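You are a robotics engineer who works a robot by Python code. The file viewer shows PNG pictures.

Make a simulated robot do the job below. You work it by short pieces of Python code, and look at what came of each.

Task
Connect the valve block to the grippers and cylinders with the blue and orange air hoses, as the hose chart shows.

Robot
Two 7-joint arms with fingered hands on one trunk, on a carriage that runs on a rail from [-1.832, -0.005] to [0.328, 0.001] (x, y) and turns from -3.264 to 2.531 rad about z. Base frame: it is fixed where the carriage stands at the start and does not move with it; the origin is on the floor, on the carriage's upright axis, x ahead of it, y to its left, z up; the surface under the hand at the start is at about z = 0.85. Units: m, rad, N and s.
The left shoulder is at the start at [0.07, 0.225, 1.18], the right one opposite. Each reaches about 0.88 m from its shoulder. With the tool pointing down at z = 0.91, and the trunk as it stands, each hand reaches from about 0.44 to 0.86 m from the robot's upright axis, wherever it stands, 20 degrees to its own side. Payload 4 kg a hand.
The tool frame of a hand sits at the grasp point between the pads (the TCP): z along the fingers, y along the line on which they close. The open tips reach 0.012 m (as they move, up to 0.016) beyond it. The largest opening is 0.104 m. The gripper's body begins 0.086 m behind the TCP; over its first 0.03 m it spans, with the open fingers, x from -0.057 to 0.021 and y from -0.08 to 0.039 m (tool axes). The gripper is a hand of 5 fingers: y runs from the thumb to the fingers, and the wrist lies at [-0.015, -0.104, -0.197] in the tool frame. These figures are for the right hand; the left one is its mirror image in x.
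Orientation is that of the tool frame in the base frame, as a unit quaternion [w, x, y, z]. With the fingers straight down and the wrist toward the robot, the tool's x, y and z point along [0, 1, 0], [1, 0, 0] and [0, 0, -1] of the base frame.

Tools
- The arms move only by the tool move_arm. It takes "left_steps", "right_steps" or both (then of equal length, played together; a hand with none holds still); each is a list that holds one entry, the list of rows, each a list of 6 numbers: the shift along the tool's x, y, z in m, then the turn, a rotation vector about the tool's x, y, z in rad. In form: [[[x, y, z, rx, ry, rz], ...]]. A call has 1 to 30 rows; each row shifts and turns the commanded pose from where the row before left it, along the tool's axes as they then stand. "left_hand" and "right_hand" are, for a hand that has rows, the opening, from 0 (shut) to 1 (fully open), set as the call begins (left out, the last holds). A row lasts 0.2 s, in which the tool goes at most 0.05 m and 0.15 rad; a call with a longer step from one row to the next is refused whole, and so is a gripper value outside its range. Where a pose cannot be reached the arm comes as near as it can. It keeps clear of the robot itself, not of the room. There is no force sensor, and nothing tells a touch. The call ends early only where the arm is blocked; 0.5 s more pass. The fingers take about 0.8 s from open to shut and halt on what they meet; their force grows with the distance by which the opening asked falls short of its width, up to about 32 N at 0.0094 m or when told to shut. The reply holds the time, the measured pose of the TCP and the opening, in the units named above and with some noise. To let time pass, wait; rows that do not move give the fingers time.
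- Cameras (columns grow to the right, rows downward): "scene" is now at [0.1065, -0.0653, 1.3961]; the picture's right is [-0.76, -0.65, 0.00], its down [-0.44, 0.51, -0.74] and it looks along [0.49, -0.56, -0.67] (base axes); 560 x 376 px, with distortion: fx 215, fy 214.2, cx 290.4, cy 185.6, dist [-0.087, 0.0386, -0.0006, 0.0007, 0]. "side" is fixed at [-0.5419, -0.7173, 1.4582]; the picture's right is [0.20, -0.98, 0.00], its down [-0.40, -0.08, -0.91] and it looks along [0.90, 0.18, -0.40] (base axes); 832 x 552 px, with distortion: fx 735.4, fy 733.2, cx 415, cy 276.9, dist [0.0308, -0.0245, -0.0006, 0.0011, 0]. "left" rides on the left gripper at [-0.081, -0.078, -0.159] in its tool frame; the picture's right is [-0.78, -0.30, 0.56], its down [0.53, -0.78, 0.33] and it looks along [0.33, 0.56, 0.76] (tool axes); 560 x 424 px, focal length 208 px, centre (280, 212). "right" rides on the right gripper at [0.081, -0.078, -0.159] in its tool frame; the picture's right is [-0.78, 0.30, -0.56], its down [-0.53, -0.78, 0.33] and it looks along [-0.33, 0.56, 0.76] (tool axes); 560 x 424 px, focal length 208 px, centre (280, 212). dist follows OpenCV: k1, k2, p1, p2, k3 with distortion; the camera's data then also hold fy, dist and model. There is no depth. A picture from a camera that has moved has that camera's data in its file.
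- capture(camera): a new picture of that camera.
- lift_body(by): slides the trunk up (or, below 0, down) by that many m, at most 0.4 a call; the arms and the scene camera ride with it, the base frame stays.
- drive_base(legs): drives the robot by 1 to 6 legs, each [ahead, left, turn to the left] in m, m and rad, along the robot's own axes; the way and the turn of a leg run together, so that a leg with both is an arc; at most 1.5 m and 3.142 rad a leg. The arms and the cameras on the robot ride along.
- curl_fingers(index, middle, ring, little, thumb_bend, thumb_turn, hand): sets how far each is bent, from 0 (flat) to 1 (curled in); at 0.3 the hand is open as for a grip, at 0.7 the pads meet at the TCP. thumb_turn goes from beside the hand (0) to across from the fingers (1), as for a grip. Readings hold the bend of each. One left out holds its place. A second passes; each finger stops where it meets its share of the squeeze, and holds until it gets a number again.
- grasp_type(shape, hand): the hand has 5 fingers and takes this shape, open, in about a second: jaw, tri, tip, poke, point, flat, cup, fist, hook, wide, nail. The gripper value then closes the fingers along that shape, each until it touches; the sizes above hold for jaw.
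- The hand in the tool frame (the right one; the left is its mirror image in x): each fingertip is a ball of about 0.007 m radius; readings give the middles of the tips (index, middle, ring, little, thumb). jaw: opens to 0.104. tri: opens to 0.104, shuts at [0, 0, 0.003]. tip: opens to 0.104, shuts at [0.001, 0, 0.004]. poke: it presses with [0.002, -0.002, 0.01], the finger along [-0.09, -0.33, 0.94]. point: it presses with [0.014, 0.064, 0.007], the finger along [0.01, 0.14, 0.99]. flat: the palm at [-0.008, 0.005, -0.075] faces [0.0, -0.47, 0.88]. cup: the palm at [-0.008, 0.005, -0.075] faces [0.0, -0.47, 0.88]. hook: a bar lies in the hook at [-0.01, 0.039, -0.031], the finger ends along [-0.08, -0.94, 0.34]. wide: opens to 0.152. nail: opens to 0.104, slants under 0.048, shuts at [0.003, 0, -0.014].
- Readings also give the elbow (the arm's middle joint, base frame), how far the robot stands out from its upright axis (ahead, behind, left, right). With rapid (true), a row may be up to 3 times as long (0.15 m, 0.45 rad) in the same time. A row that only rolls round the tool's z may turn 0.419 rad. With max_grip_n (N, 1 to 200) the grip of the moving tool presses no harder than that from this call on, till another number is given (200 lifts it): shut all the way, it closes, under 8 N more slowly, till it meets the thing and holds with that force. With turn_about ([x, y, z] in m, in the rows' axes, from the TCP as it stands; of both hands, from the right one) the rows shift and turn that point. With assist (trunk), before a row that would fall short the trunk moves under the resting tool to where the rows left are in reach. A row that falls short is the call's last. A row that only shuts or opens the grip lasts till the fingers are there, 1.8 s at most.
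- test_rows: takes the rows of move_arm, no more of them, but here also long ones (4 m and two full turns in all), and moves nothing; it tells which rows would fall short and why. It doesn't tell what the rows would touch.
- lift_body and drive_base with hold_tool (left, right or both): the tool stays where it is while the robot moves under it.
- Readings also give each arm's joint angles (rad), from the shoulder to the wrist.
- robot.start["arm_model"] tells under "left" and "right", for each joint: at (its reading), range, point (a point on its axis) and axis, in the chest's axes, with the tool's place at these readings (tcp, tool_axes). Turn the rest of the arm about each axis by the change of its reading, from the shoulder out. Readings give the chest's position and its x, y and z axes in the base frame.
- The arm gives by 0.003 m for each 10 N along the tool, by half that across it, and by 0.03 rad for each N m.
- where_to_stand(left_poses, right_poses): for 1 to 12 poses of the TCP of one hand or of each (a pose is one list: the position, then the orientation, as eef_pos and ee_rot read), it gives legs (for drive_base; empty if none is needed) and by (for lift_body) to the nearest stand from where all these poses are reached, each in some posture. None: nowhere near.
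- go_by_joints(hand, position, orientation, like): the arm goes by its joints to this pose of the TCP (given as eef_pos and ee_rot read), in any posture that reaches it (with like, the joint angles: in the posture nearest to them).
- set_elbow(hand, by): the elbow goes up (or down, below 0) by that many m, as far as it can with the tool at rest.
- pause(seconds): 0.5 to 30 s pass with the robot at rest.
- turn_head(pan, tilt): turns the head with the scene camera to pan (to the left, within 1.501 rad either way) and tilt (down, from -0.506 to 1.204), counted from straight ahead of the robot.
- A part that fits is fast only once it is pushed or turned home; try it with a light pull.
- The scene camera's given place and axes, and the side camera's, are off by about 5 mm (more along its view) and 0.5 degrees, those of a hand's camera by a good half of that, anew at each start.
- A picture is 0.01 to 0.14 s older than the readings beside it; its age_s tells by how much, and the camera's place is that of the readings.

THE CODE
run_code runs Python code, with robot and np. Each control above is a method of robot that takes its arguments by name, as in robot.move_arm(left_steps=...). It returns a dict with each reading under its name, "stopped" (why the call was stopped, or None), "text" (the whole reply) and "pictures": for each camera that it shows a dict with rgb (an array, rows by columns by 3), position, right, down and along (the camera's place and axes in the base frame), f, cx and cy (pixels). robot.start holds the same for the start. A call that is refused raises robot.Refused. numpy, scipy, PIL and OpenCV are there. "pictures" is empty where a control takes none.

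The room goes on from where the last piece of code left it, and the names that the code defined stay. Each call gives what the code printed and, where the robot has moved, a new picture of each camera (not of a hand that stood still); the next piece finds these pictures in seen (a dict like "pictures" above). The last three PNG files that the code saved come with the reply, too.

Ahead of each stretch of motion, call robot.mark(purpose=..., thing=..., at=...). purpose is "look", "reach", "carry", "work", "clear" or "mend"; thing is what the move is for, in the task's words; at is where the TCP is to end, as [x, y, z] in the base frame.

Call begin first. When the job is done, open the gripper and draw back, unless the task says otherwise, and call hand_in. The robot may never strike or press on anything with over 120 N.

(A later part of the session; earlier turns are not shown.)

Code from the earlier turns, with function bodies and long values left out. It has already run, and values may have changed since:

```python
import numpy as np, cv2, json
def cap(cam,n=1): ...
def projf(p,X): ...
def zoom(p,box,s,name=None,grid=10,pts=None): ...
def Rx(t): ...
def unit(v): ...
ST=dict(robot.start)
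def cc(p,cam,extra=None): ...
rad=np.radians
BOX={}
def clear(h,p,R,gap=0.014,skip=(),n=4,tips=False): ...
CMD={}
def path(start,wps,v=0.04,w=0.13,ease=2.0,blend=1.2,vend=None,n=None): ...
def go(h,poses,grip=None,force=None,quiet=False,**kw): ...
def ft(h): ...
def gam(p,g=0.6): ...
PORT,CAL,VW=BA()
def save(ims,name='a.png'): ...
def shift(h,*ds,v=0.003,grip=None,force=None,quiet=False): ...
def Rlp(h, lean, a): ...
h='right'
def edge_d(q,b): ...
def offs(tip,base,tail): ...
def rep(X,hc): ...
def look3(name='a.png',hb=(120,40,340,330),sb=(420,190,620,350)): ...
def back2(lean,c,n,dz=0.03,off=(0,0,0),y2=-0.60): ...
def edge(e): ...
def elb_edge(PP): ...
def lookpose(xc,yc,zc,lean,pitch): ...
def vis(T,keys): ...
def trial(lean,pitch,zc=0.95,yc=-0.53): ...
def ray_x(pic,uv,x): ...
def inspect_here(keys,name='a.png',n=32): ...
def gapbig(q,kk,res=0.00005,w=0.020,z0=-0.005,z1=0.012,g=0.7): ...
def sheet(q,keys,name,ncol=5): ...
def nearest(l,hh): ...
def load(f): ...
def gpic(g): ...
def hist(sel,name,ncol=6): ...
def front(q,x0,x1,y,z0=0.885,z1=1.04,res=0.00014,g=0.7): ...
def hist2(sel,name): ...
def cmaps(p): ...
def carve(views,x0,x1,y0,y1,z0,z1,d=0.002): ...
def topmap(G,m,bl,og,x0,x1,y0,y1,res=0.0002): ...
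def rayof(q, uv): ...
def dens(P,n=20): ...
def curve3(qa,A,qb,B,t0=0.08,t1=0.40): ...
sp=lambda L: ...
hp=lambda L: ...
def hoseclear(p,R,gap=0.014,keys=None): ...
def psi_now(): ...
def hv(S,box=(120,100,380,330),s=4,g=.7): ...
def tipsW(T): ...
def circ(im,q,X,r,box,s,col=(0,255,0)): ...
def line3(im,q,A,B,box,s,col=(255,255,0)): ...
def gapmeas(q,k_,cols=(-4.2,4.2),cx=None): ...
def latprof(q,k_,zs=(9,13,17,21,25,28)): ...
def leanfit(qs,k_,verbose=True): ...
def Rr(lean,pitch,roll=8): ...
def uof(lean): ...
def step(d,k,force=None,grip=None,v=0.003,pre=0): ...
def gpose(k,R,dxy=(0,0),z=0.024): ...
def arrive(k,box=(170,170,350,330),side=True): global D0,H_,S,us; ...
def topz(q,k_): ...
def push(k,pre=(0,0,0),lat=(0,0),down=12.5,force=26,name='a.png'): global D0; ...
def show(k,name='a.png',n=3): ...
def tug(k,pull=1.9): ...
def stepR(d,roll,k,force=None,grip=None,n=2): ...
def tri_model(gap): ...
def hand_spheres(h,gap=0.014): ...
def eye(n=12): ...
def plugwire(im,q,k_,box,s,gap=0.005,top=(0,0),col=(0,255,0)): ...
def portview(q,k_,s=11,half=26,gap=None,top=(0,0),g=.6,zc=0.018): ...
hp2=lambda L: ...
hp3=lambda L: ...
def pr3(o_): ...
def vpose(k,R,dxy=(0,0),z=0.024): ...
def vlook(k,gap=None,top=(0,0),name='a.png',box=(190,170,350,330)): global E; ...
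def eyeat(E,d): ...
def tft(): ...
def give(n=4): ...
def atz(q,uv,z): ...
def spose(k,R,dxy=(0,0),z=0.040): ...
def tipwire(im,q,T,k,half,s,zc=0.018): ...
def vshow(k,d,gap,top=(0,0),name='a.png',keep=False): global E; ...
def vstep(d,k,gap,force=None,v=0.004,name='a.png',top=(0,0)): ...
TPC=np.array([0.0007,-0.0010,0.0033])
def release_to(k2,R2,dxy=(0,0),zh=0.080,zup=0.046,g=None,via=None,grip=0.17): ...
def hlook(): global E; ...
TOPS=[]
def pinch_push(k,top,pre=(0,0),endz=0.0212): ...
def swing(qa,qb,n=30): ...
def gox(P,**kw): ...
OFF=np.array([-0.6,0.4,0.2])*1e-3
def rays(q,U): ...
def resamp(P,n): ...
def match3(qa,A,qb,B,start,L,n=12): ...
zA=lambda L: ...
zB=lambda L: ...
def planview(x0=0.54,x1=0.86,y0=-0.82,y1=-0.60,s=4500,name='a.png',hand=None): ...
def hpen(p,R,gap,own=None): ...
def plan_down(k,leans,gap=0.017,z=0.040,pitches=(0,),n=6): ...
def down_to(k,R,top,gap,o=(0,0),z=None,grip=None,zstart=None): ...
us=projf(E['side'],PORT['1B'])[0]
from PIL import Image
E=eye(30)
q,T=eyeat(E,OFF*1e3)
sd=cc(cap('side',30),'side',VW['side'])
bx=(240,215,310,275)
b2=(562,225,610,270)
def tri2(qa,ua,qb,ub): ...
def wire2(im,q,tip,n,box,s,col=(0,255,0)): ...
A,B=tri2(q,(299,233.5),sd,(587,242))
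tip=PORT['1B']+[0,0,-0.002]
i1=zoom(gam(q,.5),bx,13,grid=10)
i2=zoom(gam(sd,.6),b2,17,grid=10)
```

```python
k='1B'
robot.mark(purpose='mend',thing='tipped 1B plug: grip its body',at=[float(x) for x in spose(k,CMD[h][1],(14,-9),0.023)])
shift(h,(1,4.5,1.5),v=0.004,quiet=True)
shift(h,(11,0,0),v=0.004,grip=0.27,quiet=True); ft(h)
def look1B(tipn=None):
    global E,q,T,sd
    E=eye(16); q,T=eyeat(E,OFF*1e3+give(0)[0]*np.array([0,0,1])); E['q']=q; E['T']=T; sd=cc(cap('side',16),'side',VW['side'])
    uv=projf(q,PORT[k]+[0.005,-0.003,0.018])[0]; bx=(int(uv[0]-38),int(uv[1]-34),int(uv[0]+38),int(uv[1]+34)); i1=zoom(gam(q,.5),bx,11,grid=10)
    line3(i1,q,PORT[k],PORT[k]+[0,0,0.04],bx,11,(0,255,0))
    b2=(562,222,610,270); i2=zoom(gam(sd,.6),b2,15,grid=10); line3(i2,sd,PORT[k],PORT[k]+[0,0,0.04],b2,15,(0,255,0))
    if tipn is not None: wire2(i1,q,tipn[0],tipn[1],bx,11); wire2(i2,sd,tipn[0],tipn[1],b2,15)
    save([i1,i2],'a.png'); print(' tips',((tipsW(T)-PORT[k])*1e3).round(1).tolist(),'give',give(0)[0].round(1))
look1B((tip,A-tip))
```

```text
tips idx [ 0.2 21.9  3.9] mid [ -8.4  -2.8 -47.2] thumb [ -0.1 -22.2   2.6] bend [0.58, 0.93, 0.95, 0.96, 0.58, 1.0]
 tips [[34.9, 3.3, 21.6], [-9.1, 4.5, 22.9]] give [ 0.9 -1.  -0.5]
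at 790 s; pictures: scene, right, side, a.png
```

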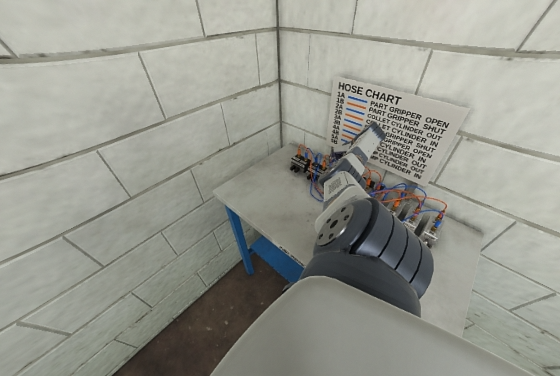

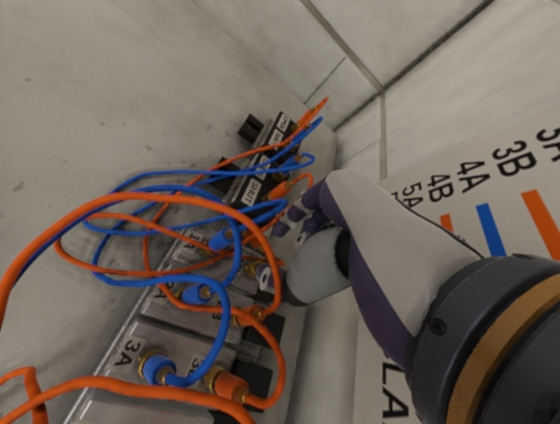

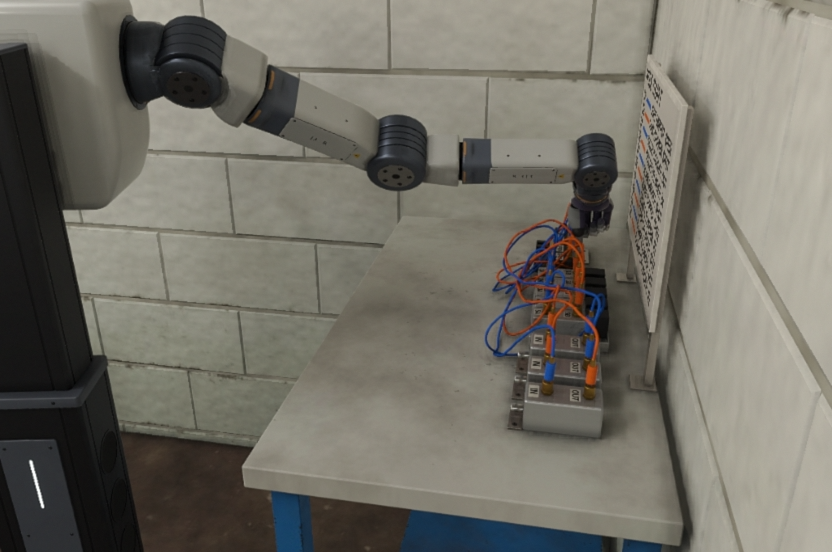

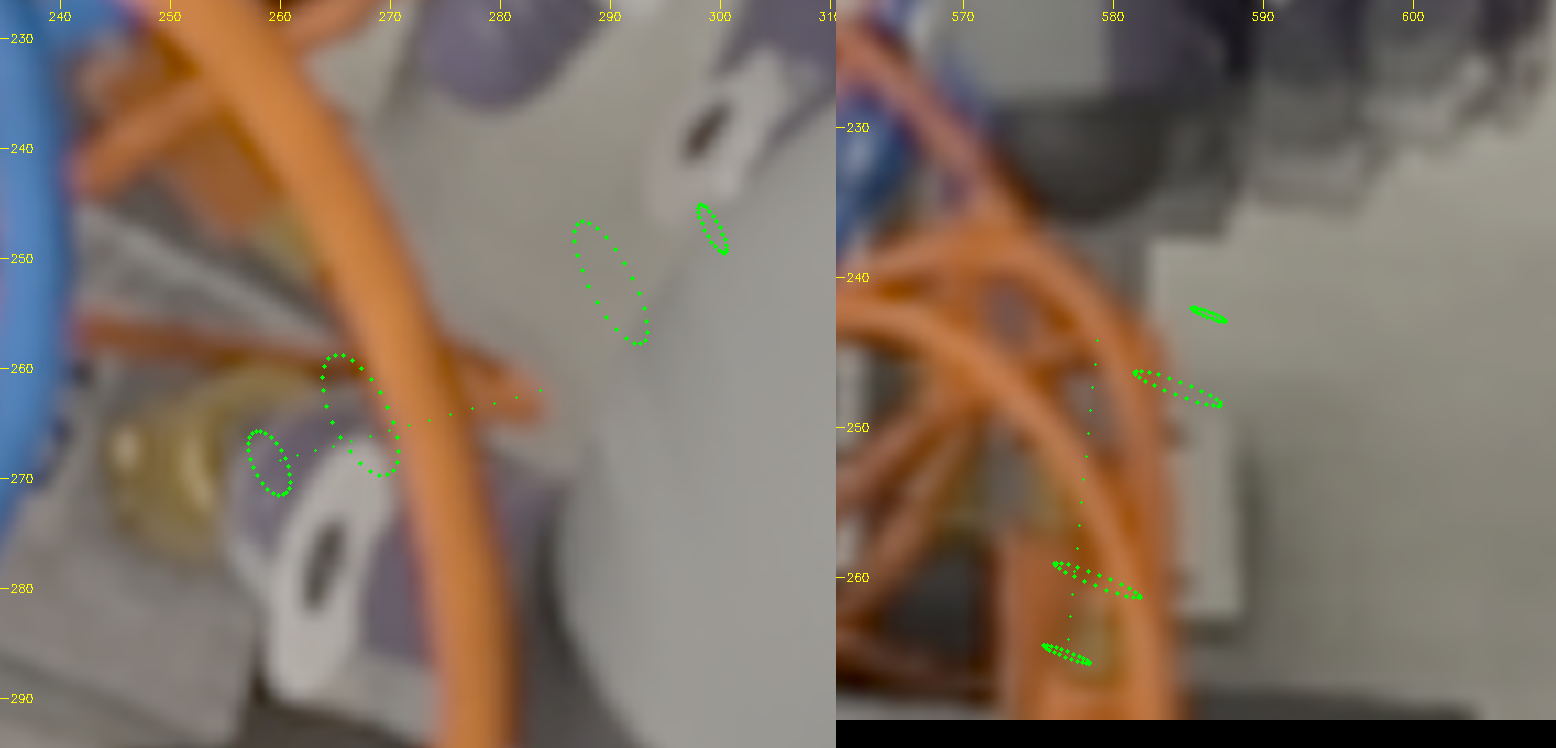

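```python
bx=(200,180,320,300); i1=zoom(gam(q,.5),bx,8,grid=10)
b2=(520,215,620,300); i2=zoom(gam(sd,.6),b2,8,grid=10)
save([i1,i2],'a.png')
for uv in ((243,231),(254,243),(262,250),(285,265),(243,257)):
    for z in (0.8545,0.865):
        print(uv,z,atz(q,uv,z).round(4))
print({k_:PORT[k_].round(4) for k_ in ('G2a','G2b','G1a','G1b','1A','1B')})
```

```text
(243, 231) 0.8545 [ 0.8142 -0.7528  0.8545]
(243, 231) 0.865 [ 0.8092 -0.7498  0.865 ]
(254, 243) 0.8545 [ 0.8067 -0.7735  0.8545]
(254, 243) 0.865 [ 0.802  -0.7696  0.865 ]
(262, 250) 0.8545 [ 0.8033 -0.7879  0.8545]
(262, 250) 0.865 [ 0.7988 -0.7834  0.865 ]
(285, 265) 0.8545 [ 0.8    -0.8292  0.8545]
(285, 265) 0.865 [ 0.7956 -0.8229  0.865 ]
(243, 257) 0.8545 [ 0.7827 -0.7664  0.8545]
(243, 257) 0.865 [ 0.779  -0.7628  0.865 ]
{'G2a': array([ 0.8871, -0.7533,  0.9172]), 'G2b': array([ 0.843 , -0.7533,  0.9172]), 'G1a': array([ 0.992 , -0.753 ,  0.9172]), 'G1b': array([ 0.948 , -0.7532,  0.9171]), '1A': array([ 0.7577, -0.7153,  0.9194]), '1B': array([ 0.7578, -0.7643,  0.9192])}
at 790 s; pictures: a.png
```

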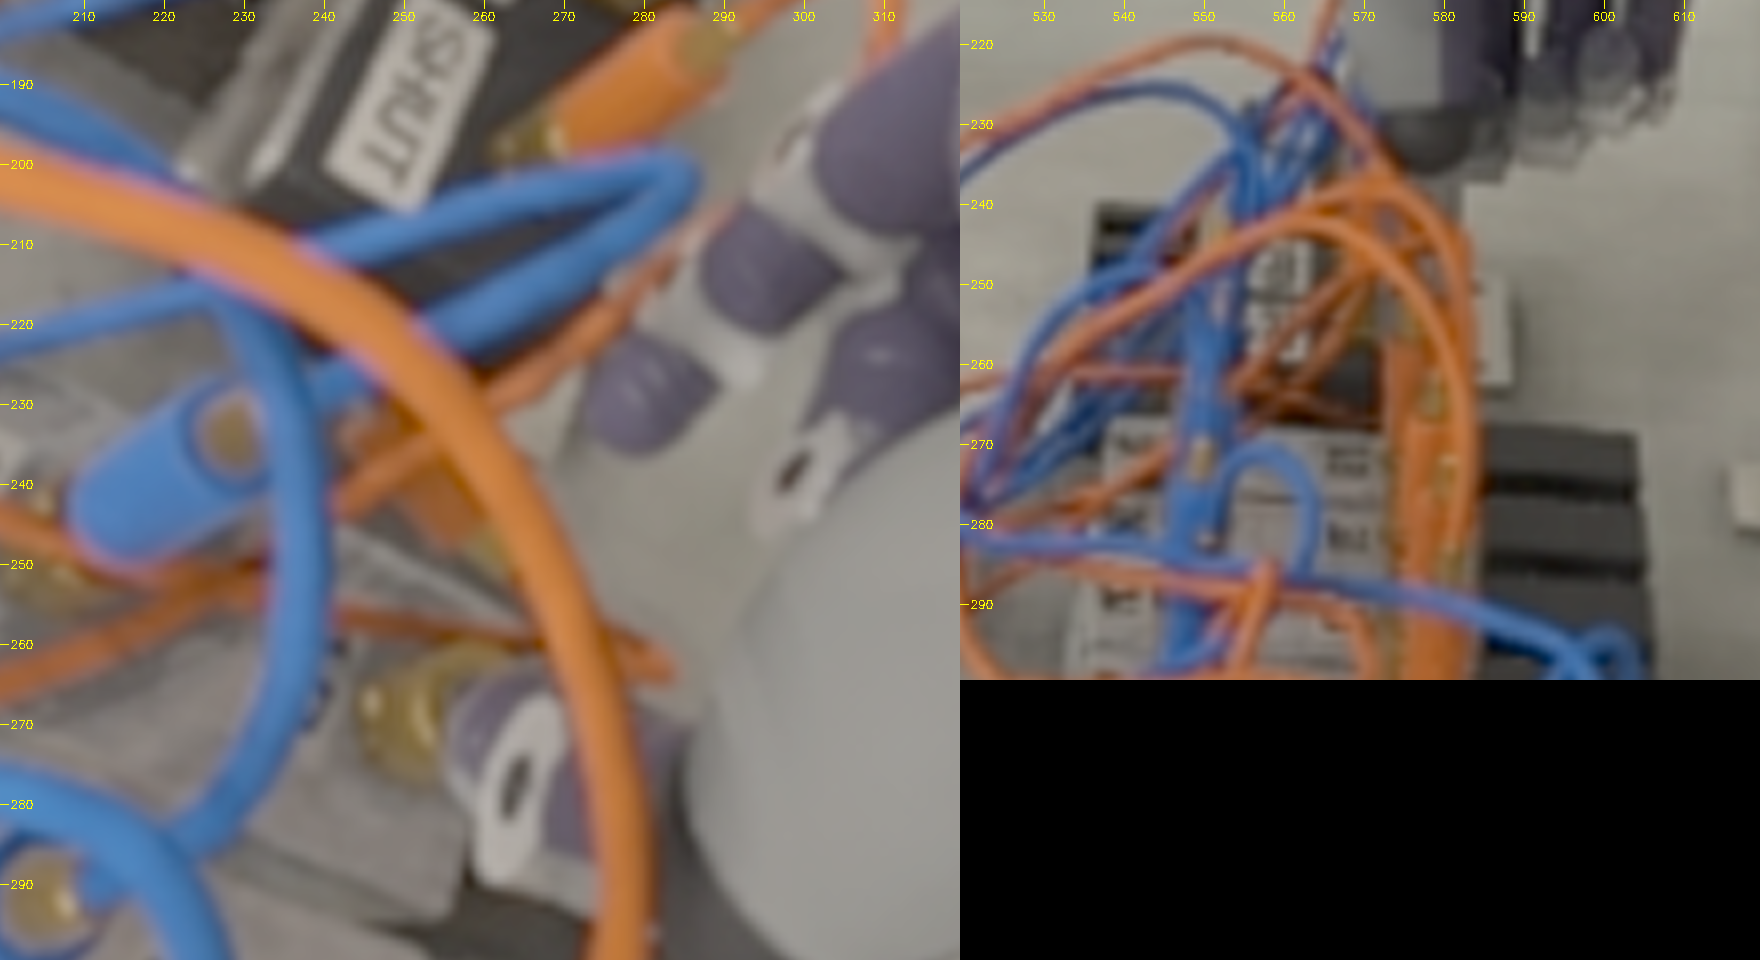

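```python
print(atz(q,(267.5,241),0.8485), atz(q,(270,215),0.8977),atz(q,(285,265),0.86))
def cl2(p,R,gap,n=5):
    return clear(h,p,R,gap,('1B',),n)
res=[]
pc_=np.array([0.8085,-0.768,0.8543])
for lean in (40,50,60,70,80,90):
  for roll in (0,6,12,18):
    for pt in (-10,0,10,20):
        R_=Rlp(h,lean,pt)@Rx(rad(roll))
        if R_[0,2]>0.01 and roll>0: R_=Rlp(h,lean,pt)@Rx(rad(-roll))
        p_=pc_+[0,0,0.002]-R_@TPC
        c=clear(h,p_,R_,0.018,('1B','table'),4); res.append((c[0][0],lean,roll,pt,c))
for r_ in sorted(res,reverse=True)[:10]: print(r_)
print([r_ for r_ in res if r_[1:4]==(70,0,0)])
```

```text
[ 0.8221 -0.794   0.8485] [ 0.8301 -0.7637  0.8977] [ 0.7977 -0.8259  0.86  ]
(-0.0025, 50, 12, 0, [(-0.0025, 'G2', 'index'), (-0.0004, 'Vs', 'little'), (0.0019, 'Vb', 'thumb'), (0.003, 'V', 'thumb')])
(-0.0027, 40, 18, 0, [(-0.0027, 'Vs', 'little'), (-0.0002, 'G2', 'index'), (0.004, 'Vb', 'thumb'), (0.0078, 'V', 'thumb')])
(-0.0028, 50, 18, 0, [(-0.0028, 'G2', 'index'), (0.0023, 'Vb', 'thumb'), (0.0037, 'Vs', 'little'), (0.006, 'V', 'thumb')])
(-0.0035, 50, 18, -10, [(-0.0035, 'G2', 'index'), (-0.0019, 'Vs', 'little'), (0.0016, 'V', 'thumb'), (0.0017, 'Vb', 'thumb')])
(-0.0042, 50, 6, 0, [(-0.0042, 'Vs', 'little'), (-0.0022, 'G2', 'index'), (-0.0004, 'V', 'thumb'), (0.0008, 'Vb', 'thumb')])
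(-0.0052, 60, 6, 0, [(-0.0052, 'G2', 'index'), (-0.0027, 'V', 'thumb'), (-0.0006, 'Vb', 'thumb'), (-0.0001, 'G2b', 'palm')])
(-0.0053, 60, 12, 0, [(-0.0053, 'G2', 'index'), (-0.0004, 'G2b', 'palm'), (0.0005, 'Vb', 'thumb'), (0.0012, 'V', 'thumb')])
(-0.0053, 40, 18, 10, [(-0.0053, 'G2b', 'palm'), (0.0005, 'G2', 'index'), (0.0046, 'Vb', 'thumb'), (0.007, 'Vs', 'little')])
(-0.0053, 40, 12, 0, [(-0.0053, 'Vs', 'little'), (0.0002, 'G2', 'index'), (0.0036, 'Vb', 'thumb'), (0.0053, 'V', 'thumb')])
(-0.0056, 60, 18, 0, [(-0.0056, 'G2', 'index'), (0.001, 'Vb', 'thumb'), (0.0014, 'G2b', 'palm'), (0.0045, 'V', 'thumb')])
[(-0.0082, 70, 0, 0, [(-0.0082, 'V', 'thumb'), (-0.0075, 'G2', 'index'), (-0.0041, 'G2b', 'index'), (-0.0029, 'Vb', 'thumb')])]
at 790 s; pictures: none, as the robot has not moved
```

```python
def boxw(im,q,b,box,s,col=(0,255,0)):
    import itertools
    C=np.array(list(itertools.product(b[0:2],b[2:4],b[4:6])),float)
    for i in range(8):
        for j in range(i):
            if (C[i]!=C[j]).sum()==1: line3(im,q,C[i],C[j],box,s,col)
bx=(130,130,340,330); i1=zoom(gam(q,.5),bx,5,grid=20)
for kk in ('G2','V','Vs','Vb'): boxw(i1,q,BOX[kk],bx,5,(0,255,0) if kk!='Vb' else (255,255,0))
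b2=(485,210,625,320); i2=zoom(gam(sd,.6),b2,6,grid=10)
for kk in ('G2','V'): boxw(i2,sd,BOX[kk],b2,6)
save([i1,i2],'a.png')
```

```text
at 790 s; pictures: a.png
```

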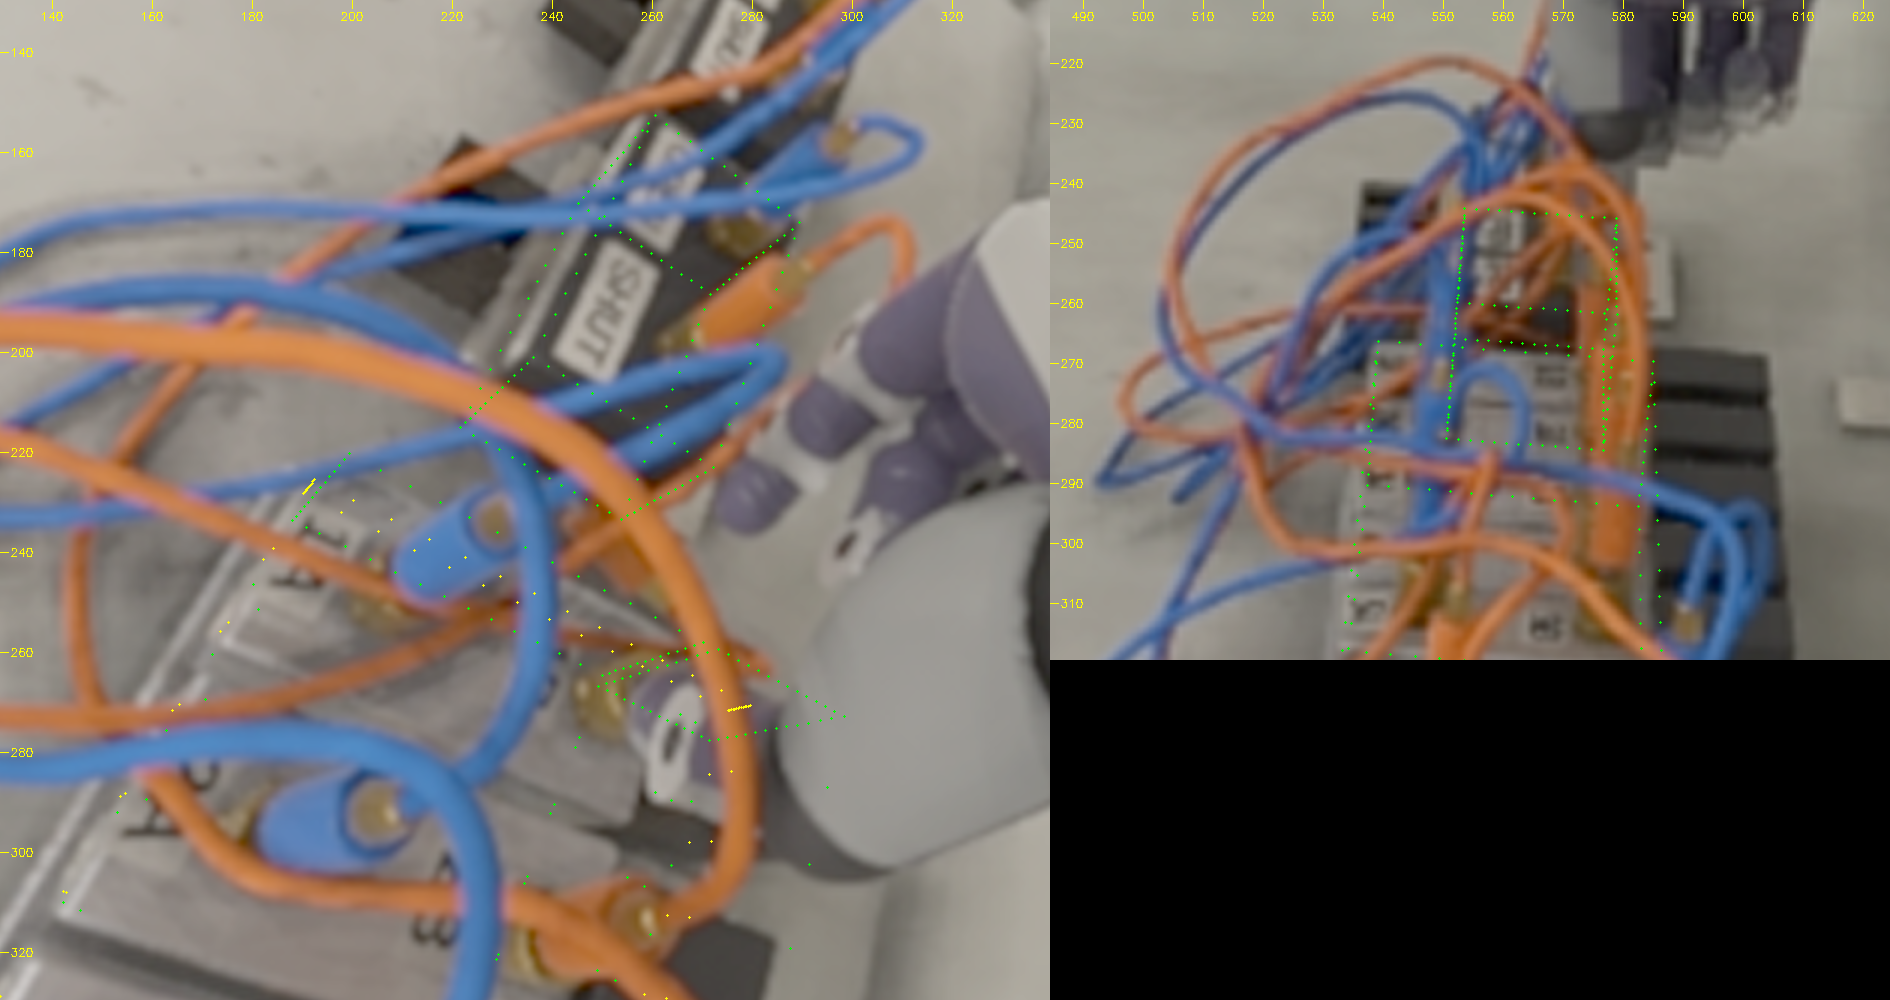

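```python
from scipy.optimize import differential_evolution as DE
BX=np.array([BOX[kk] for kk in ('G2','V','Vs','Vb','chart')],float); BN=['G2','V','Vs','Vb','chart']
PLG=[('G2b',0.036),('G2a',0.036),('1A',0.043),('2B',0.043),('2A',0.043),('1B',0.0)]
def fastclear(S_,p,R,full=False):
    X=S_[:,:3]@R.T+p
    d=np.linalg.norm(np.maximum(0,np.maximum(BX[:,None,0::2]-X[None],X[None]-BX[:,None,1::2])),axis=2)-S_[:,3]
    out=list(d.min(1)); idx=list(d.argmin(1))
    for kk,zt in PLG:
        c=PORT[kk]; e=np.hypot(np.maximum(0,np.linalg.norm(X[:,:2]-c[:2],axis=1)-0.007),np.maximum(0,X[:,2]-c[2]-zt))-S_[:,3]; out.append(e.min()); idx.append(e.argmin())
    return (out,idx) if full else min(out)
def Rg(lean,pt,roll): return Rlp(h,lean,pt)@Rx(rad(roll))
print(Rg(88,0,10)[:,2])
for nm,c_,gp in (('body rear',(0.8082,-0.769,0.856),0.018),('tail',(0.805,-0.779,0.856),0.013),('hose',(0.802,-0.795,0.856),0.011),('moved',(0.82,-0.80,0.856),0.02),('moved2',(0.835,-0.815,0.856),0.02)):
  for rmax in (8,20):
    S_,names=hand_spheres(h,gp); c_=np.array(c_)
    def ob(x):
        R_=Rg(*x); return -fastclear(S_,c_-R_@TPC,R_)
    r_=DE(ob,[(-30,100),(-10,30),(-rmax,rmax)],maxiter=30,popsize=10,seed=1,tol=1e-3); R_=Rg(*r_.x); o,ix=fastclear(S_,c_-R_@TPC,R_,True)
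    print(nm,r_.x.round(),round(-r_.fun*1e3,1),[(n_,round(a*1e3,1),names[i]) for a,n_,i in sorted(zip(o,BN+[a for a,b in PLG],ix))[:4]])
```

```text
[-0.1735  0.0061 -0.9848]
body rear [49.  4.  8.] -0.8 [('Vs', np.float64(-0.8), 'little'), ('G2b', np.float64(-0.8), 'palm'), ('G2', np.float64(-0.8), 'index'), ('Vb', np.float64(1.4), 'thumb')]
body rear [35.  8. 20.] 2.5 [('G2', np.float64(2.5), 'index'), ('G2b', np.float64(2.5), 'thumb'), ('Vs', np.float64(2.5), 'little'), ('Vb', np.float64(5.3), 'thumb')]
tail [40. 10.  8.] 1.1 [('G2b', np.float64(1.1), 'palm'), ('Vs', np.float64(1.1), 'little'), ('Vb', np.float64(1.7), 'thumb'), ('V', np.float64(5.7), 'thumb')]
tail [35. 11. 20.] 3.5 [('Vb', np.float64(3.5), 'thumb'), ('G2b', np.float64(3.5), 'thumb'), ('Vs', np.float64(3.5), 'little'), ('G2', np.float64(6.7), 'thumb')]
hose [24. 16.  7.] 2.3 [('Vs', np.float64(2.3), 'little'), ('G2b', np.float64(2.3), 'thumb'), ('Vb', np.float64(2.3), 'thumb'), ('G2', np.float64(7.0), 'thumb')]
hose [20. 19. 20.] 4.1 [('G2', np.float64(4.1), 'thumb'), ('Vs', np.float64(4.1), 'little'), ('Vb', np.float64(4.1), 'thumb'), ('chart', np.float64(6.2), 'palm')]
moved [51.  8. -1.] 9.2 [('Vs', np.float64(9.2), 'little'), ('G2b', np.float64(9.2), 'palm'), ('chart', np.float64(9.2), 'palm'), ('V', np.float64(9.2), 'thumb')]
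moved [51.  8. -1.] 9.2 [('chart', np.float64(9.2), 'palm'), ('Vs', np.float64(9.2), 'little'), ('G2b', np.float64(9.2), 'palm'), ('V', np.float64(9.2), 'thumb')]
moved2 [-13.  16.   3.] 10.9 [('chart', np.float64(10.9), 'palm'), ('G2', np.float64(10.9), 'thumb'), ('G2a', np.float64(11.0), 'wrist'), ('G2b', np.float64(14.9), 'wrist')]
moved2 [-22.  11.   1.] 10.8 [('G2', np.float64(10.8), 'thumb'), ('chart', np.float64(10.8), 'palm'), ('G2a', np.float64(10.9), 'wrist'), ('Vs', np.float64(11.0), 'little')]
at 790 s; pictures: none, as the robot has not moved
```

```python
def tp(c,R): return (np.array(c,float)-R@TPC-OFF,R)
Rk=Rg(42,9,9)
robot.mark(purpose='mend',thing='fallen 1B plug: pick it up from the bench',at=[0.806,-0.776,0.859])
P=path(CMD[h],[tp((0.785,-0.770,0.947),Rg(75,4,3))+(0.012,),tp((0.807,-0.781,0.925),Rk)+(0.012,)],ease=1.4,w=0.11)
S_,names=hand_spheres(h,0.018); print(min(fastclear(S_,a+OFF,b) for a,b in P),len(P))
r=gox(P,grip=0.17,force=200); ft(h)
def gl(c,half=45,s=9,name='a.png',extra=None):
    global E,q,T,sd
    E=eye(14); q,T=eyeat(E,OFF*1e3+give(0)[0]*np.array([0,0,1])); E['q']=q; E['T']=T; sd=E['side']
    uv=projf(q,np.array(c))[0]; bx=(int(uv[0]-half),int(uv[1]-half),int(uv[0]+half),int(uv[1]+half)); i1=zoom(gam(q,.5),bx,s,grid=10)
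    us=projf(sd,np.array(c))[0]; b2=(int(us[0]-35),int(us[1]-60),int(us[0]+35),int(us[1]+15)); i2=zoom(gam(sd,.6),b2,10,grid=10)
    if extra: extra(i1,q,bx,s); extra(i2,sd,b2,10)
    save([i1,i2],name); print(' tips',tipsW(T).round(4).tolist(),'give',give(0)[0].round(1))
gl((0.807,-0.772,0.875))
```

```text
0.013320471574989067 10
t=792.6 right at [ 0.8087 -0.7825  0.9264] meas-cmd [ 0.2467  0.1555 -1.5742] [ 0.13 -0.33  0.05] fk-cmd [ 0.3 -0.3  0.2] gap 0.0152 q [0.703, 0.817, 1.408, 0.698, -0.527, -1.08, -0.428] elbow [0.6494, -0.4235, 1.1483] chest z 1.3137
 tips idx [-0.1 15.5  3.9] mid [ -8.5  -3.1 -47.4] thumb [ -0.2 -17.    2.8] bend [0.62, 0.93, 0.95, 0.96, 0.64, 1.0]
 tips [[0.8169, -0.7939, 0.9211], [0.7962, -0.7696, 0.9272]] give [ 0.9 -0.5 -0.9]
at 793 s; pictures: scene, right, side, a.png
```

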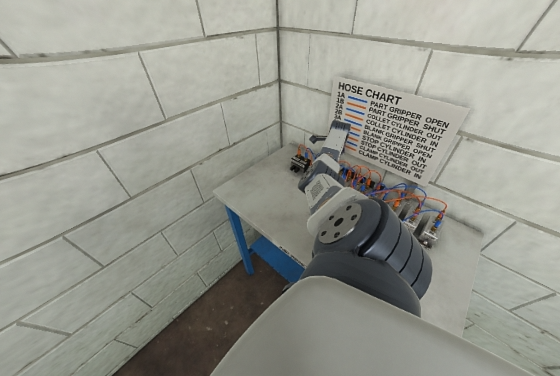

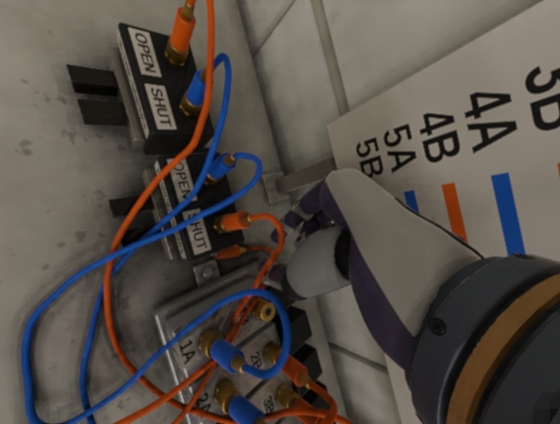

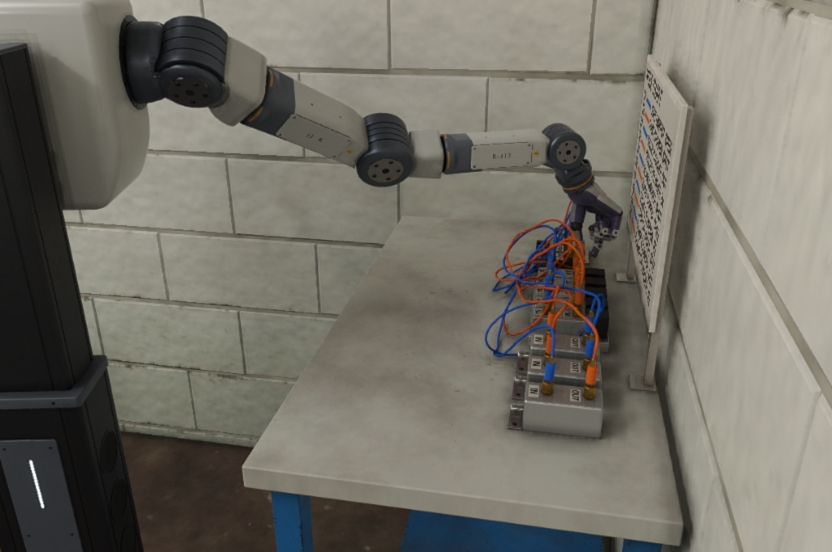

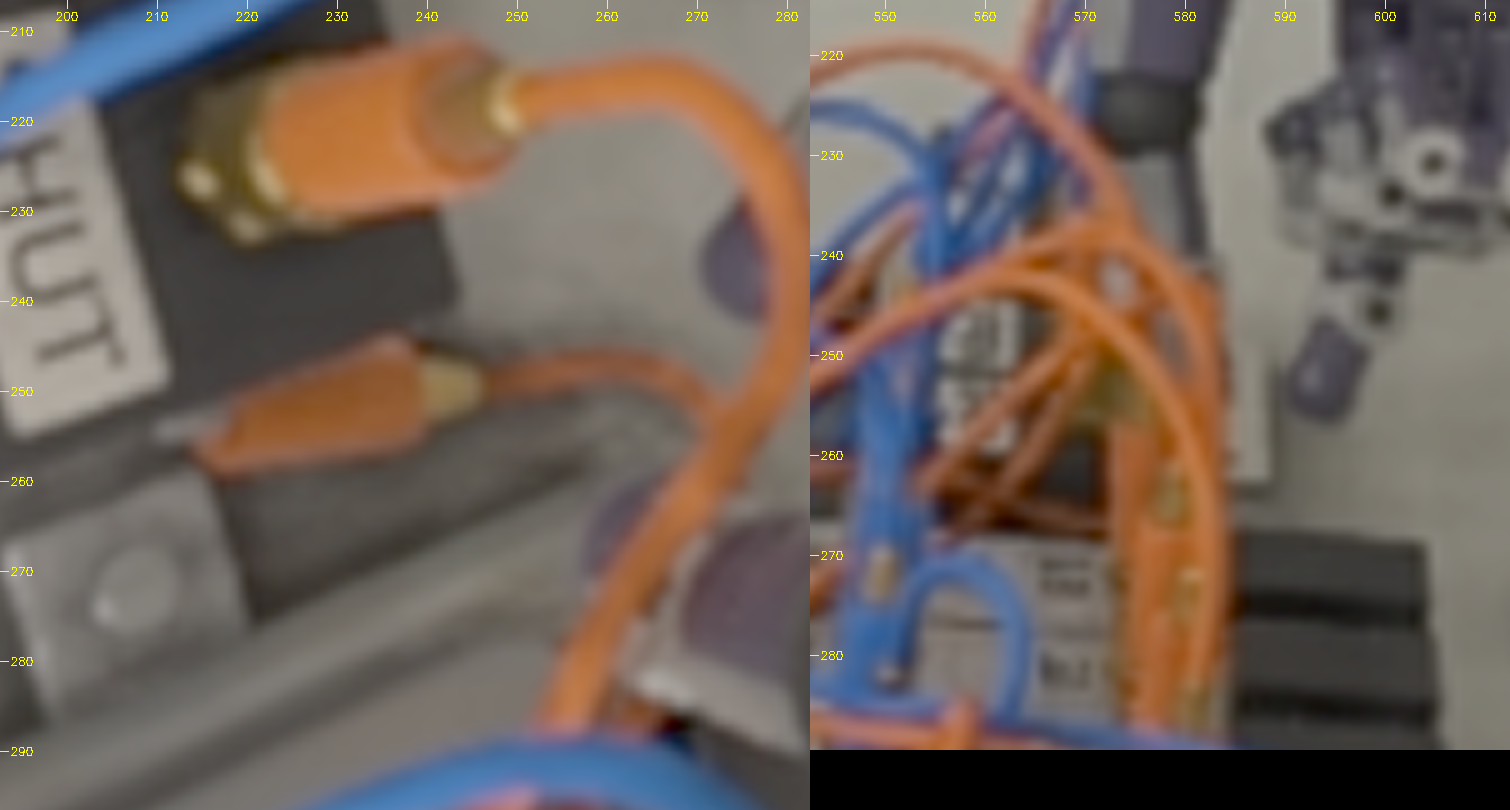

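```python
print(q['position'])
for nm,uv in (('tail end',(246,249.5)),('body rear',(238.5,250)),('body front',(216,255.5)),('nipple',(210,254.5)),('hose',(260,247.3)),('hose2',(270,252)),('G2 corner',(243.5,240))):
    print(nm,[atz(q,uv,z).round(4).tolist() for z in (0.8543,0.87,0.885,0.8977)])
q1=q; sd1=sd
print(len(TOPS))
def ex(im,q_,bx,s):
    for kk in ('G2','V','Vs','Vb'): boxw(im,q_,BOX[kk],bx,s,(0,255,0) if kk!='Vb' else (255,255,0))
bx=(180,200,310,320); i1=zoom(gam(q,.5),bx,8,grid=10); ex(i1,q,bx,8); save([i1],'a.png')
```

```text
[ 0.8488 -0.6762  1.0793]
tail end [[0.8026, -0.7923, 0.8543], [0.8058, -0.7842, 0.87], [0.8089, -0.7765, 0.885], [0.8115, -0.7699, 0.8977]]
body rear [[0.8054, -0.7828, 0.8543], [0.8084, -0.7754, 0.87], [0.8113, -0.7683, 0.885], [0.8138, -0.7623, 0.8977]]
body front [[0.809, -0.7557, 0.8543], [0.8118, -0.7501, 0.87], [0.8144, -0.7448, 0.885], [0.8167, -0.7404, 0.8977]]
nipple [[0.8124, -0.7498, 0.8543], [0.8149, -0.7447, 0.87], [0.8173, -0.7398, 0.885], [0.8194, -0.7356, 0.8977]]
hose [[0.7984, -0.8119, 0.8543], [0.8019, -0.8025, 0.87], [0.8053, -0.7934, 0.885], [0.8081, -0.7858, 0.8977]]
hose2 [[0.7875, -0.8246, 0.8543], [0.7918, -0.8142, 0.87], [0.7958, -0.8043, 0.885], [0.7993, -0.796, 0.8977]]
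G2 corner [[0.8144, -0.7925, 0.8543], [0.8168, -0.7844, 0.87], [0.8191, -0.7767, 0.885], [0.8211, -0.7701, 0.8977]]
4
at 793 s; pictures: a.png
```

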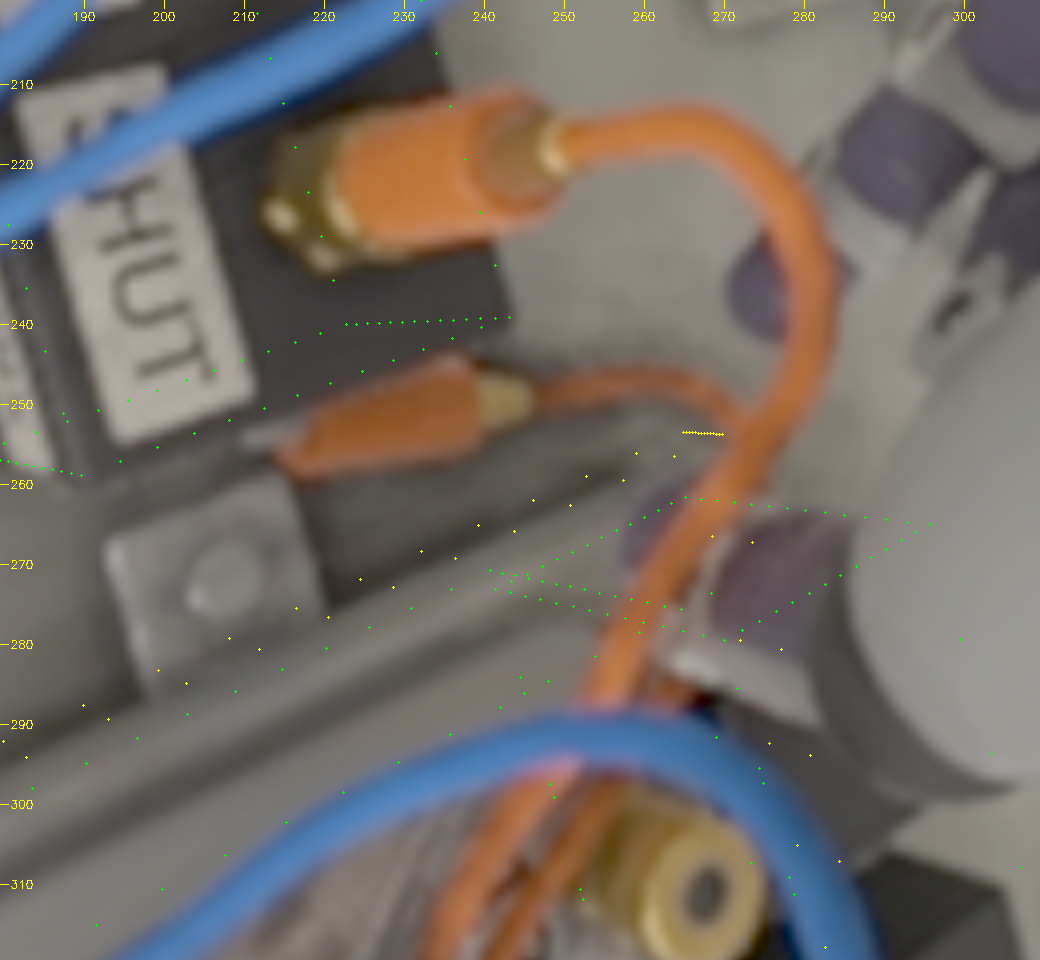

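```python
BX[3,1]=0.7845
pa,pb=np.array([0.809,-0.7557,0.8543]),np.array([0.8054,-0.7828,0.8543]); PL=np.linspace(pa,pb,10)
def tipmodel(gp):
    S_,names=hand_spheres(h,gp); S_=S_.copy()
    m=np.array([n_=='index' for n_ in names]); S_[m,0]-=0.005*np.clip((S_[m,2]+0.083)/0.087,0,1); return S_,names
for lean in (42,50,58,66):
  for yc in (-0.773,-0.777):
    def ev(x,full=False):
        pt,roll,dx,gp=x; S_,names=tipmodel(gp); R_=Rg(lean,pt,roll); c_=np.array([0.8054+(yc+0.7828)*0.133+dx,yc,0.8555+0.0135*abs(np.sin(rad(roll)))]); p_=c_-R_@TPC
        o,ix=fastclear(S_,p_,R_,True); X=S_[:,:3]@R_.T+p_
        d=np.linalg.norm(X[:,None]-PL[None],axis=2).min(1)-S_[:,3]-0.00575; o=o+[d.min()-0.001]; ix=ix+[d.argmin()]
        if full: return [(n_,round(float(a)*1e3,1),names[i]) for a,n_,i in sorted(zip(o,BN+[a for a,b in PLG]+['plug'],ix))[:5]]
        return -min(o)
    r_=DE(ev,[(-5,20),(0,11),(-0.002,0.006),(0.014,0.026)],maxiter=25,popsize=8,seed=1,tol=1e-3); print(lean,yc,(r_.x*[1,1,1e3,1e3]).round(1),ev(r_.x,True))
```

```text
42 -0.773 [ 6.5 11.  -0.2 25.8] [('plug', 1.7, 'thumb'), ('Vb', 1.7, 'thumb'), ('Vs', 1.7, 'little'), ('G2b', 2.1, 'palm'), ('V', 3.5, 'thumb')]
42 -0.777 [ 8.5 10.9 -0.  26. ] [('Vb', 1.4, 'thumb'), ('plug', 1.4, 'thumb'), ('G2b', 2.8, 'palm'), ('Vs', 3.3, 'little'), ('V', 3.8, 'thumb')]
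50 -0.773 [ 3.9 11.   1.6 25.9] [('Vb', 1.6, 'thumb'), ('plug', 1.6, 'thumb'), ('V', 2.2, 'thumb'), ('G2b', 2.4, 'palm'), ('Vs', 3.1, 'little')]
50 -0.777 [ 6.1 11.   1.8 25.9] [('Vb', 1.3, 'thumb'), ('plug', 1.3, 'thumb'), ('G2b', 2.4, 'palm'), ('V', 2.5, 'thumb'), ('Vs', 4.9, 'little')]
58 -0.773 [ 2.  11.   3.2 26. ] [('plug', 1.2, 'thumb'), ('V', 1.2, 'thumb'), ('Vb', 1.6, 'thumb'), ('G2b', 2.0, 'palm'), ('G2', 6.7, 'index')]
58 -0.777 [ 3.8 10.9  3.2 26. ] [('Vb', 1.2, 'thumb'), ('plug', 1.2, 'thumb'), ('V', 1.3, 'thumb'), ('G2b', 2.6, 'palm'), ('Vs', 7.9, 'little')]
66 -0.773 [ 0.7 11.   4.5 26. ] [('V', 0.8, 'thumb'), ('plug', 0.8, 'thumb'), ('G2b', 0.8, 'palm'), ('Vb', 1.8, 'thumb'), ('G2', 4.1, 'index')]
66 -0.777 [ 2.8 10.9  4.6 26. ] [('plug', 0.8, 'thumb'), ('V', 0.8, 'thumb'), ('G2b', 0.8, 'palm'), ('Vb', 1.3, 'thumb'), ('G2', 6.4, 'index')]
at 793 s; pictures: none, as the robot has not moved
```

```python
Rk=Rg(50,5,8); cg=np.array([0.8074,-0.776,0.8575])
P=path(CMD[h],[tp(cg+[0.002,-0.002,0.040],Rk)+(0.012,),tp(cg+[0,0,0.014],Rk)+(0.010,)],ease=1.2,w=0.11)
r=gox(P,grip=0.195); ft(h)
def exp_(im,q_,bx,s):
    for X_ in tipsW(T):
        line3(im,q_,X_,X_-[0,0,0.014],bx,s,(0,255,0)); circ(im,q_,X_,0.007,bx,s,(255,255,0))
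    line3(im,q_,pa,pb,bx,s,(0,255,255))
gl((0.807,-0.776,0.862),half=40,s=10,extra=exp_)
```

```text
t=794.2 right at [ 0.8076 -0.7784  0.8733] meas-cmd [-1.2375 -0.743  -1.1778] [0.03 0.02 0.19] fk-cmd [ 1.1  1.3 -0.2] gap 0.0196 q [0.613, 0.866, 1.518, 0.513, -0.368, -0.955, -0.607] elbow [0.6283, -0.4382, 1.1479] chest z 1.3137
 tips idx [-0.1 15.5  3.9] mid [ -8.5  -3.1 -47.4] thumb [  0.9 -18.4   1.2] bend [0.62, 0.93, 0.95, 0.96, 0.61, 1.0]
 tips [[0.8192, -0.7873, 0.8678], [0.7948, -0.7647, 0.8751]] give [ 0.5 -0.1 -0.9]
at 794 s; pictures: scene, right, side, a.png
```

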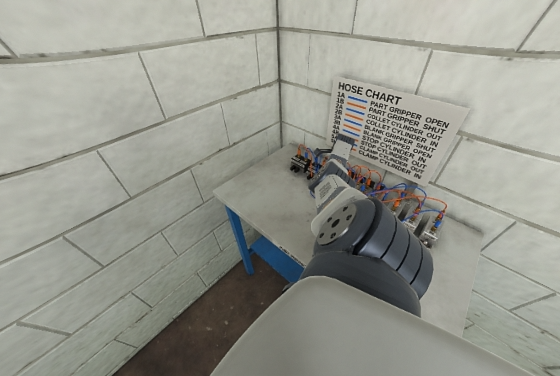

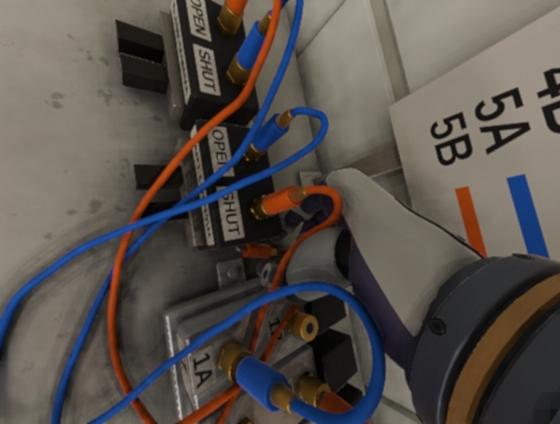

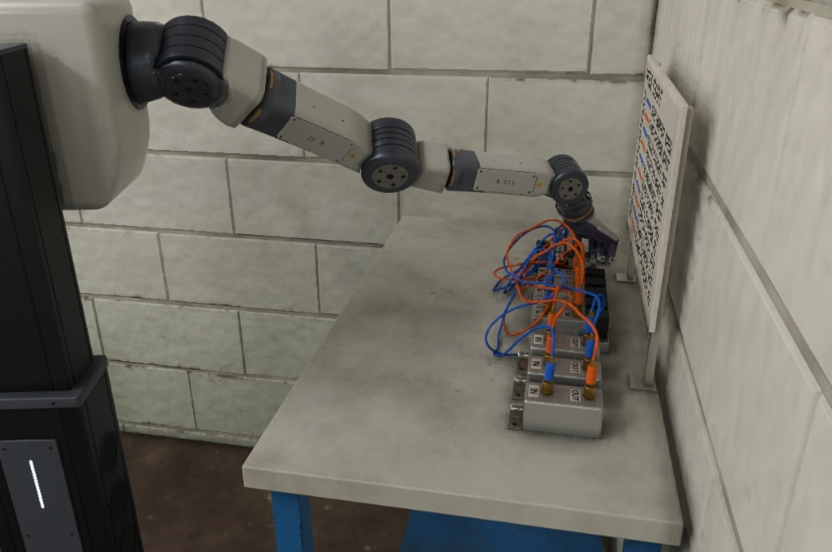

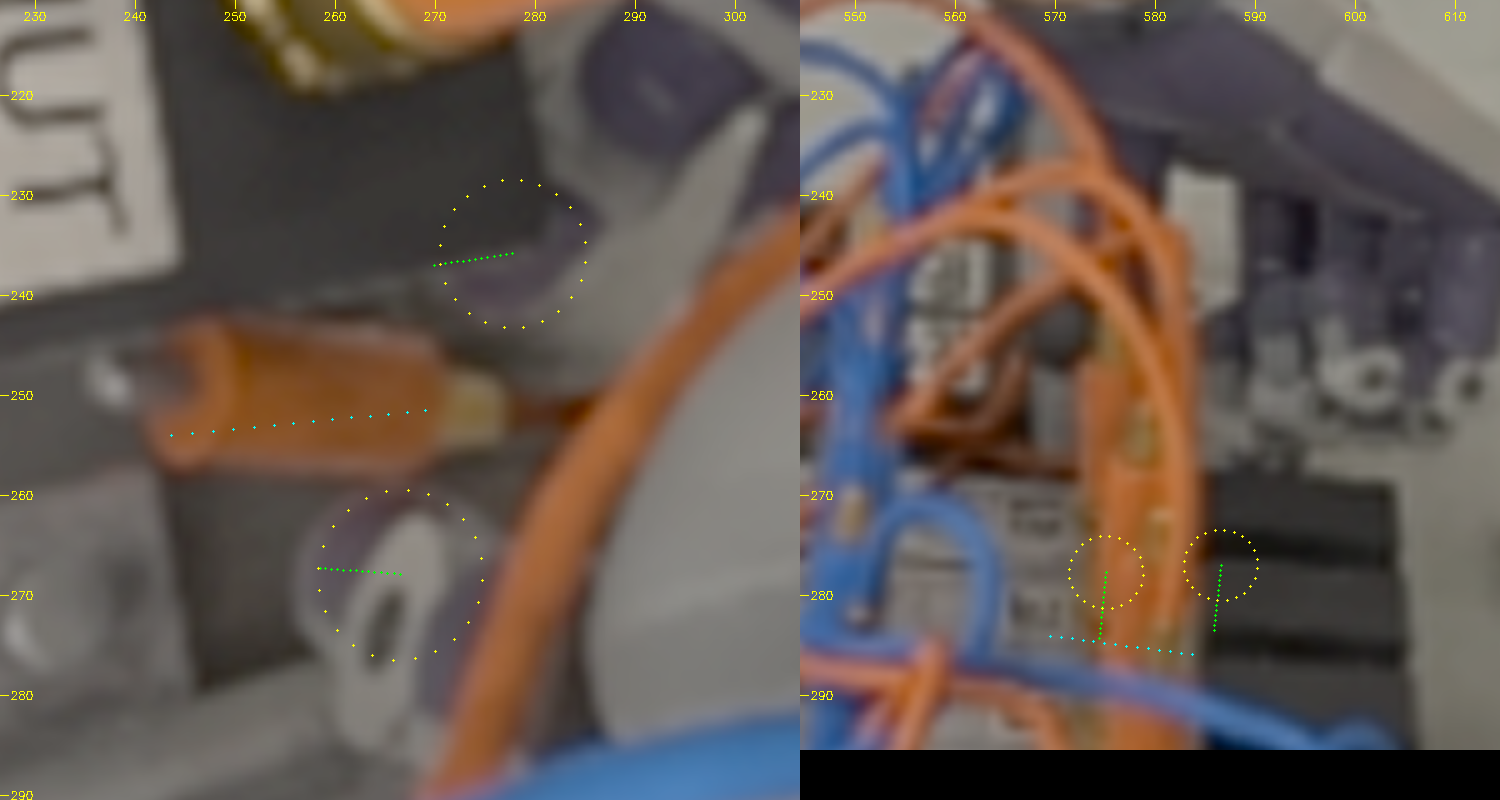

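```python
for nm,a,b in (('nipple',(210,254.5),(237,249)),('rear',(238.7,250),(270.5,251.2)),('tail',(246,249.5),(277,251.6)),('front',(216,254),(245,250))):
    A,B=tri2(q1,a,q,b); print(nm,A.round(4),B.round(4),atz(q,b,0.8543).round(4))
print(q['position'])
```

```text
nipple [ 0.8145 -0.7455  0.8676] [ 0.8154 -0.7446  0.8672] [ 0.8147 -0.7502  0.8543]
rear [ 0.8067 -0.7797  0.8614] [ 0.8061 -0.78    0.8617] [ 0.8053 -0.7846  0.8543]
tail [ 0.803  -0.7913  0.8562] [ 0.8035 -0.791   0.856 ] [ 0.8033 -0.7922  0.8543]
front [ 0.813  -0.751   0.8689] [ 0.8132 -0.7508  0.8688] [ 0.8122 -0.7577  0.8543]
[ 0.8248 -0.6731  1.0316]
at 794 s; pictures: none, as the robot has not moved
```

```python
Rk=Rg(52,5,6); cg=np.array([0.8085,-0.7735,0.8578])
r=go(h,path(CMD[h],[tp(cg,Rk)],v=0.006,ease=1),quiet=True); ft(h); print(give(0)[0].round(1))
r=go(h,[CMD[h]],grip=0,force=10,quiet=True); ft(h)
def exp_(im,q_,bx,s):
    for X_ in tipsW(T): circ(im,q_,X_,0.007,bx,s,(255,255,0))
gl((0.807,-0.776,0.862),half=40,s=10,extra=exp_); f_=np.array(ST[h+'_fingertips']); print(np.linalg.norm(f_[0]-f_[4]),ST[h+'_finger_gap'])
```

```text
tips idx [ 0.4 14.7  3. ] mid [ -8.5  -3.1 -47.4] thumb [  0.6 -18.7   3.5] bend [0.65, 0.93, 0.95, 0.96, 0.64, 1.0]
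[-1.  -2.9  1.8]
 tips idx [ 0.5 11.9  2.9] mid [ -9.1  -3.2 -49.1] thumb [ -0.8 -12.3   2.4] bend [0.67, 0.94, 0.96, 0.97, 0.65, 1.0]
 tips [[0.8185, -0.7816, 0.858], [0.7989, -0.7677, 0.8612]] give [-0.1 -2.5  1.2]
0.024240049504899944 0.0119
at 796 s; pictures: scene, right, side, a.png
```

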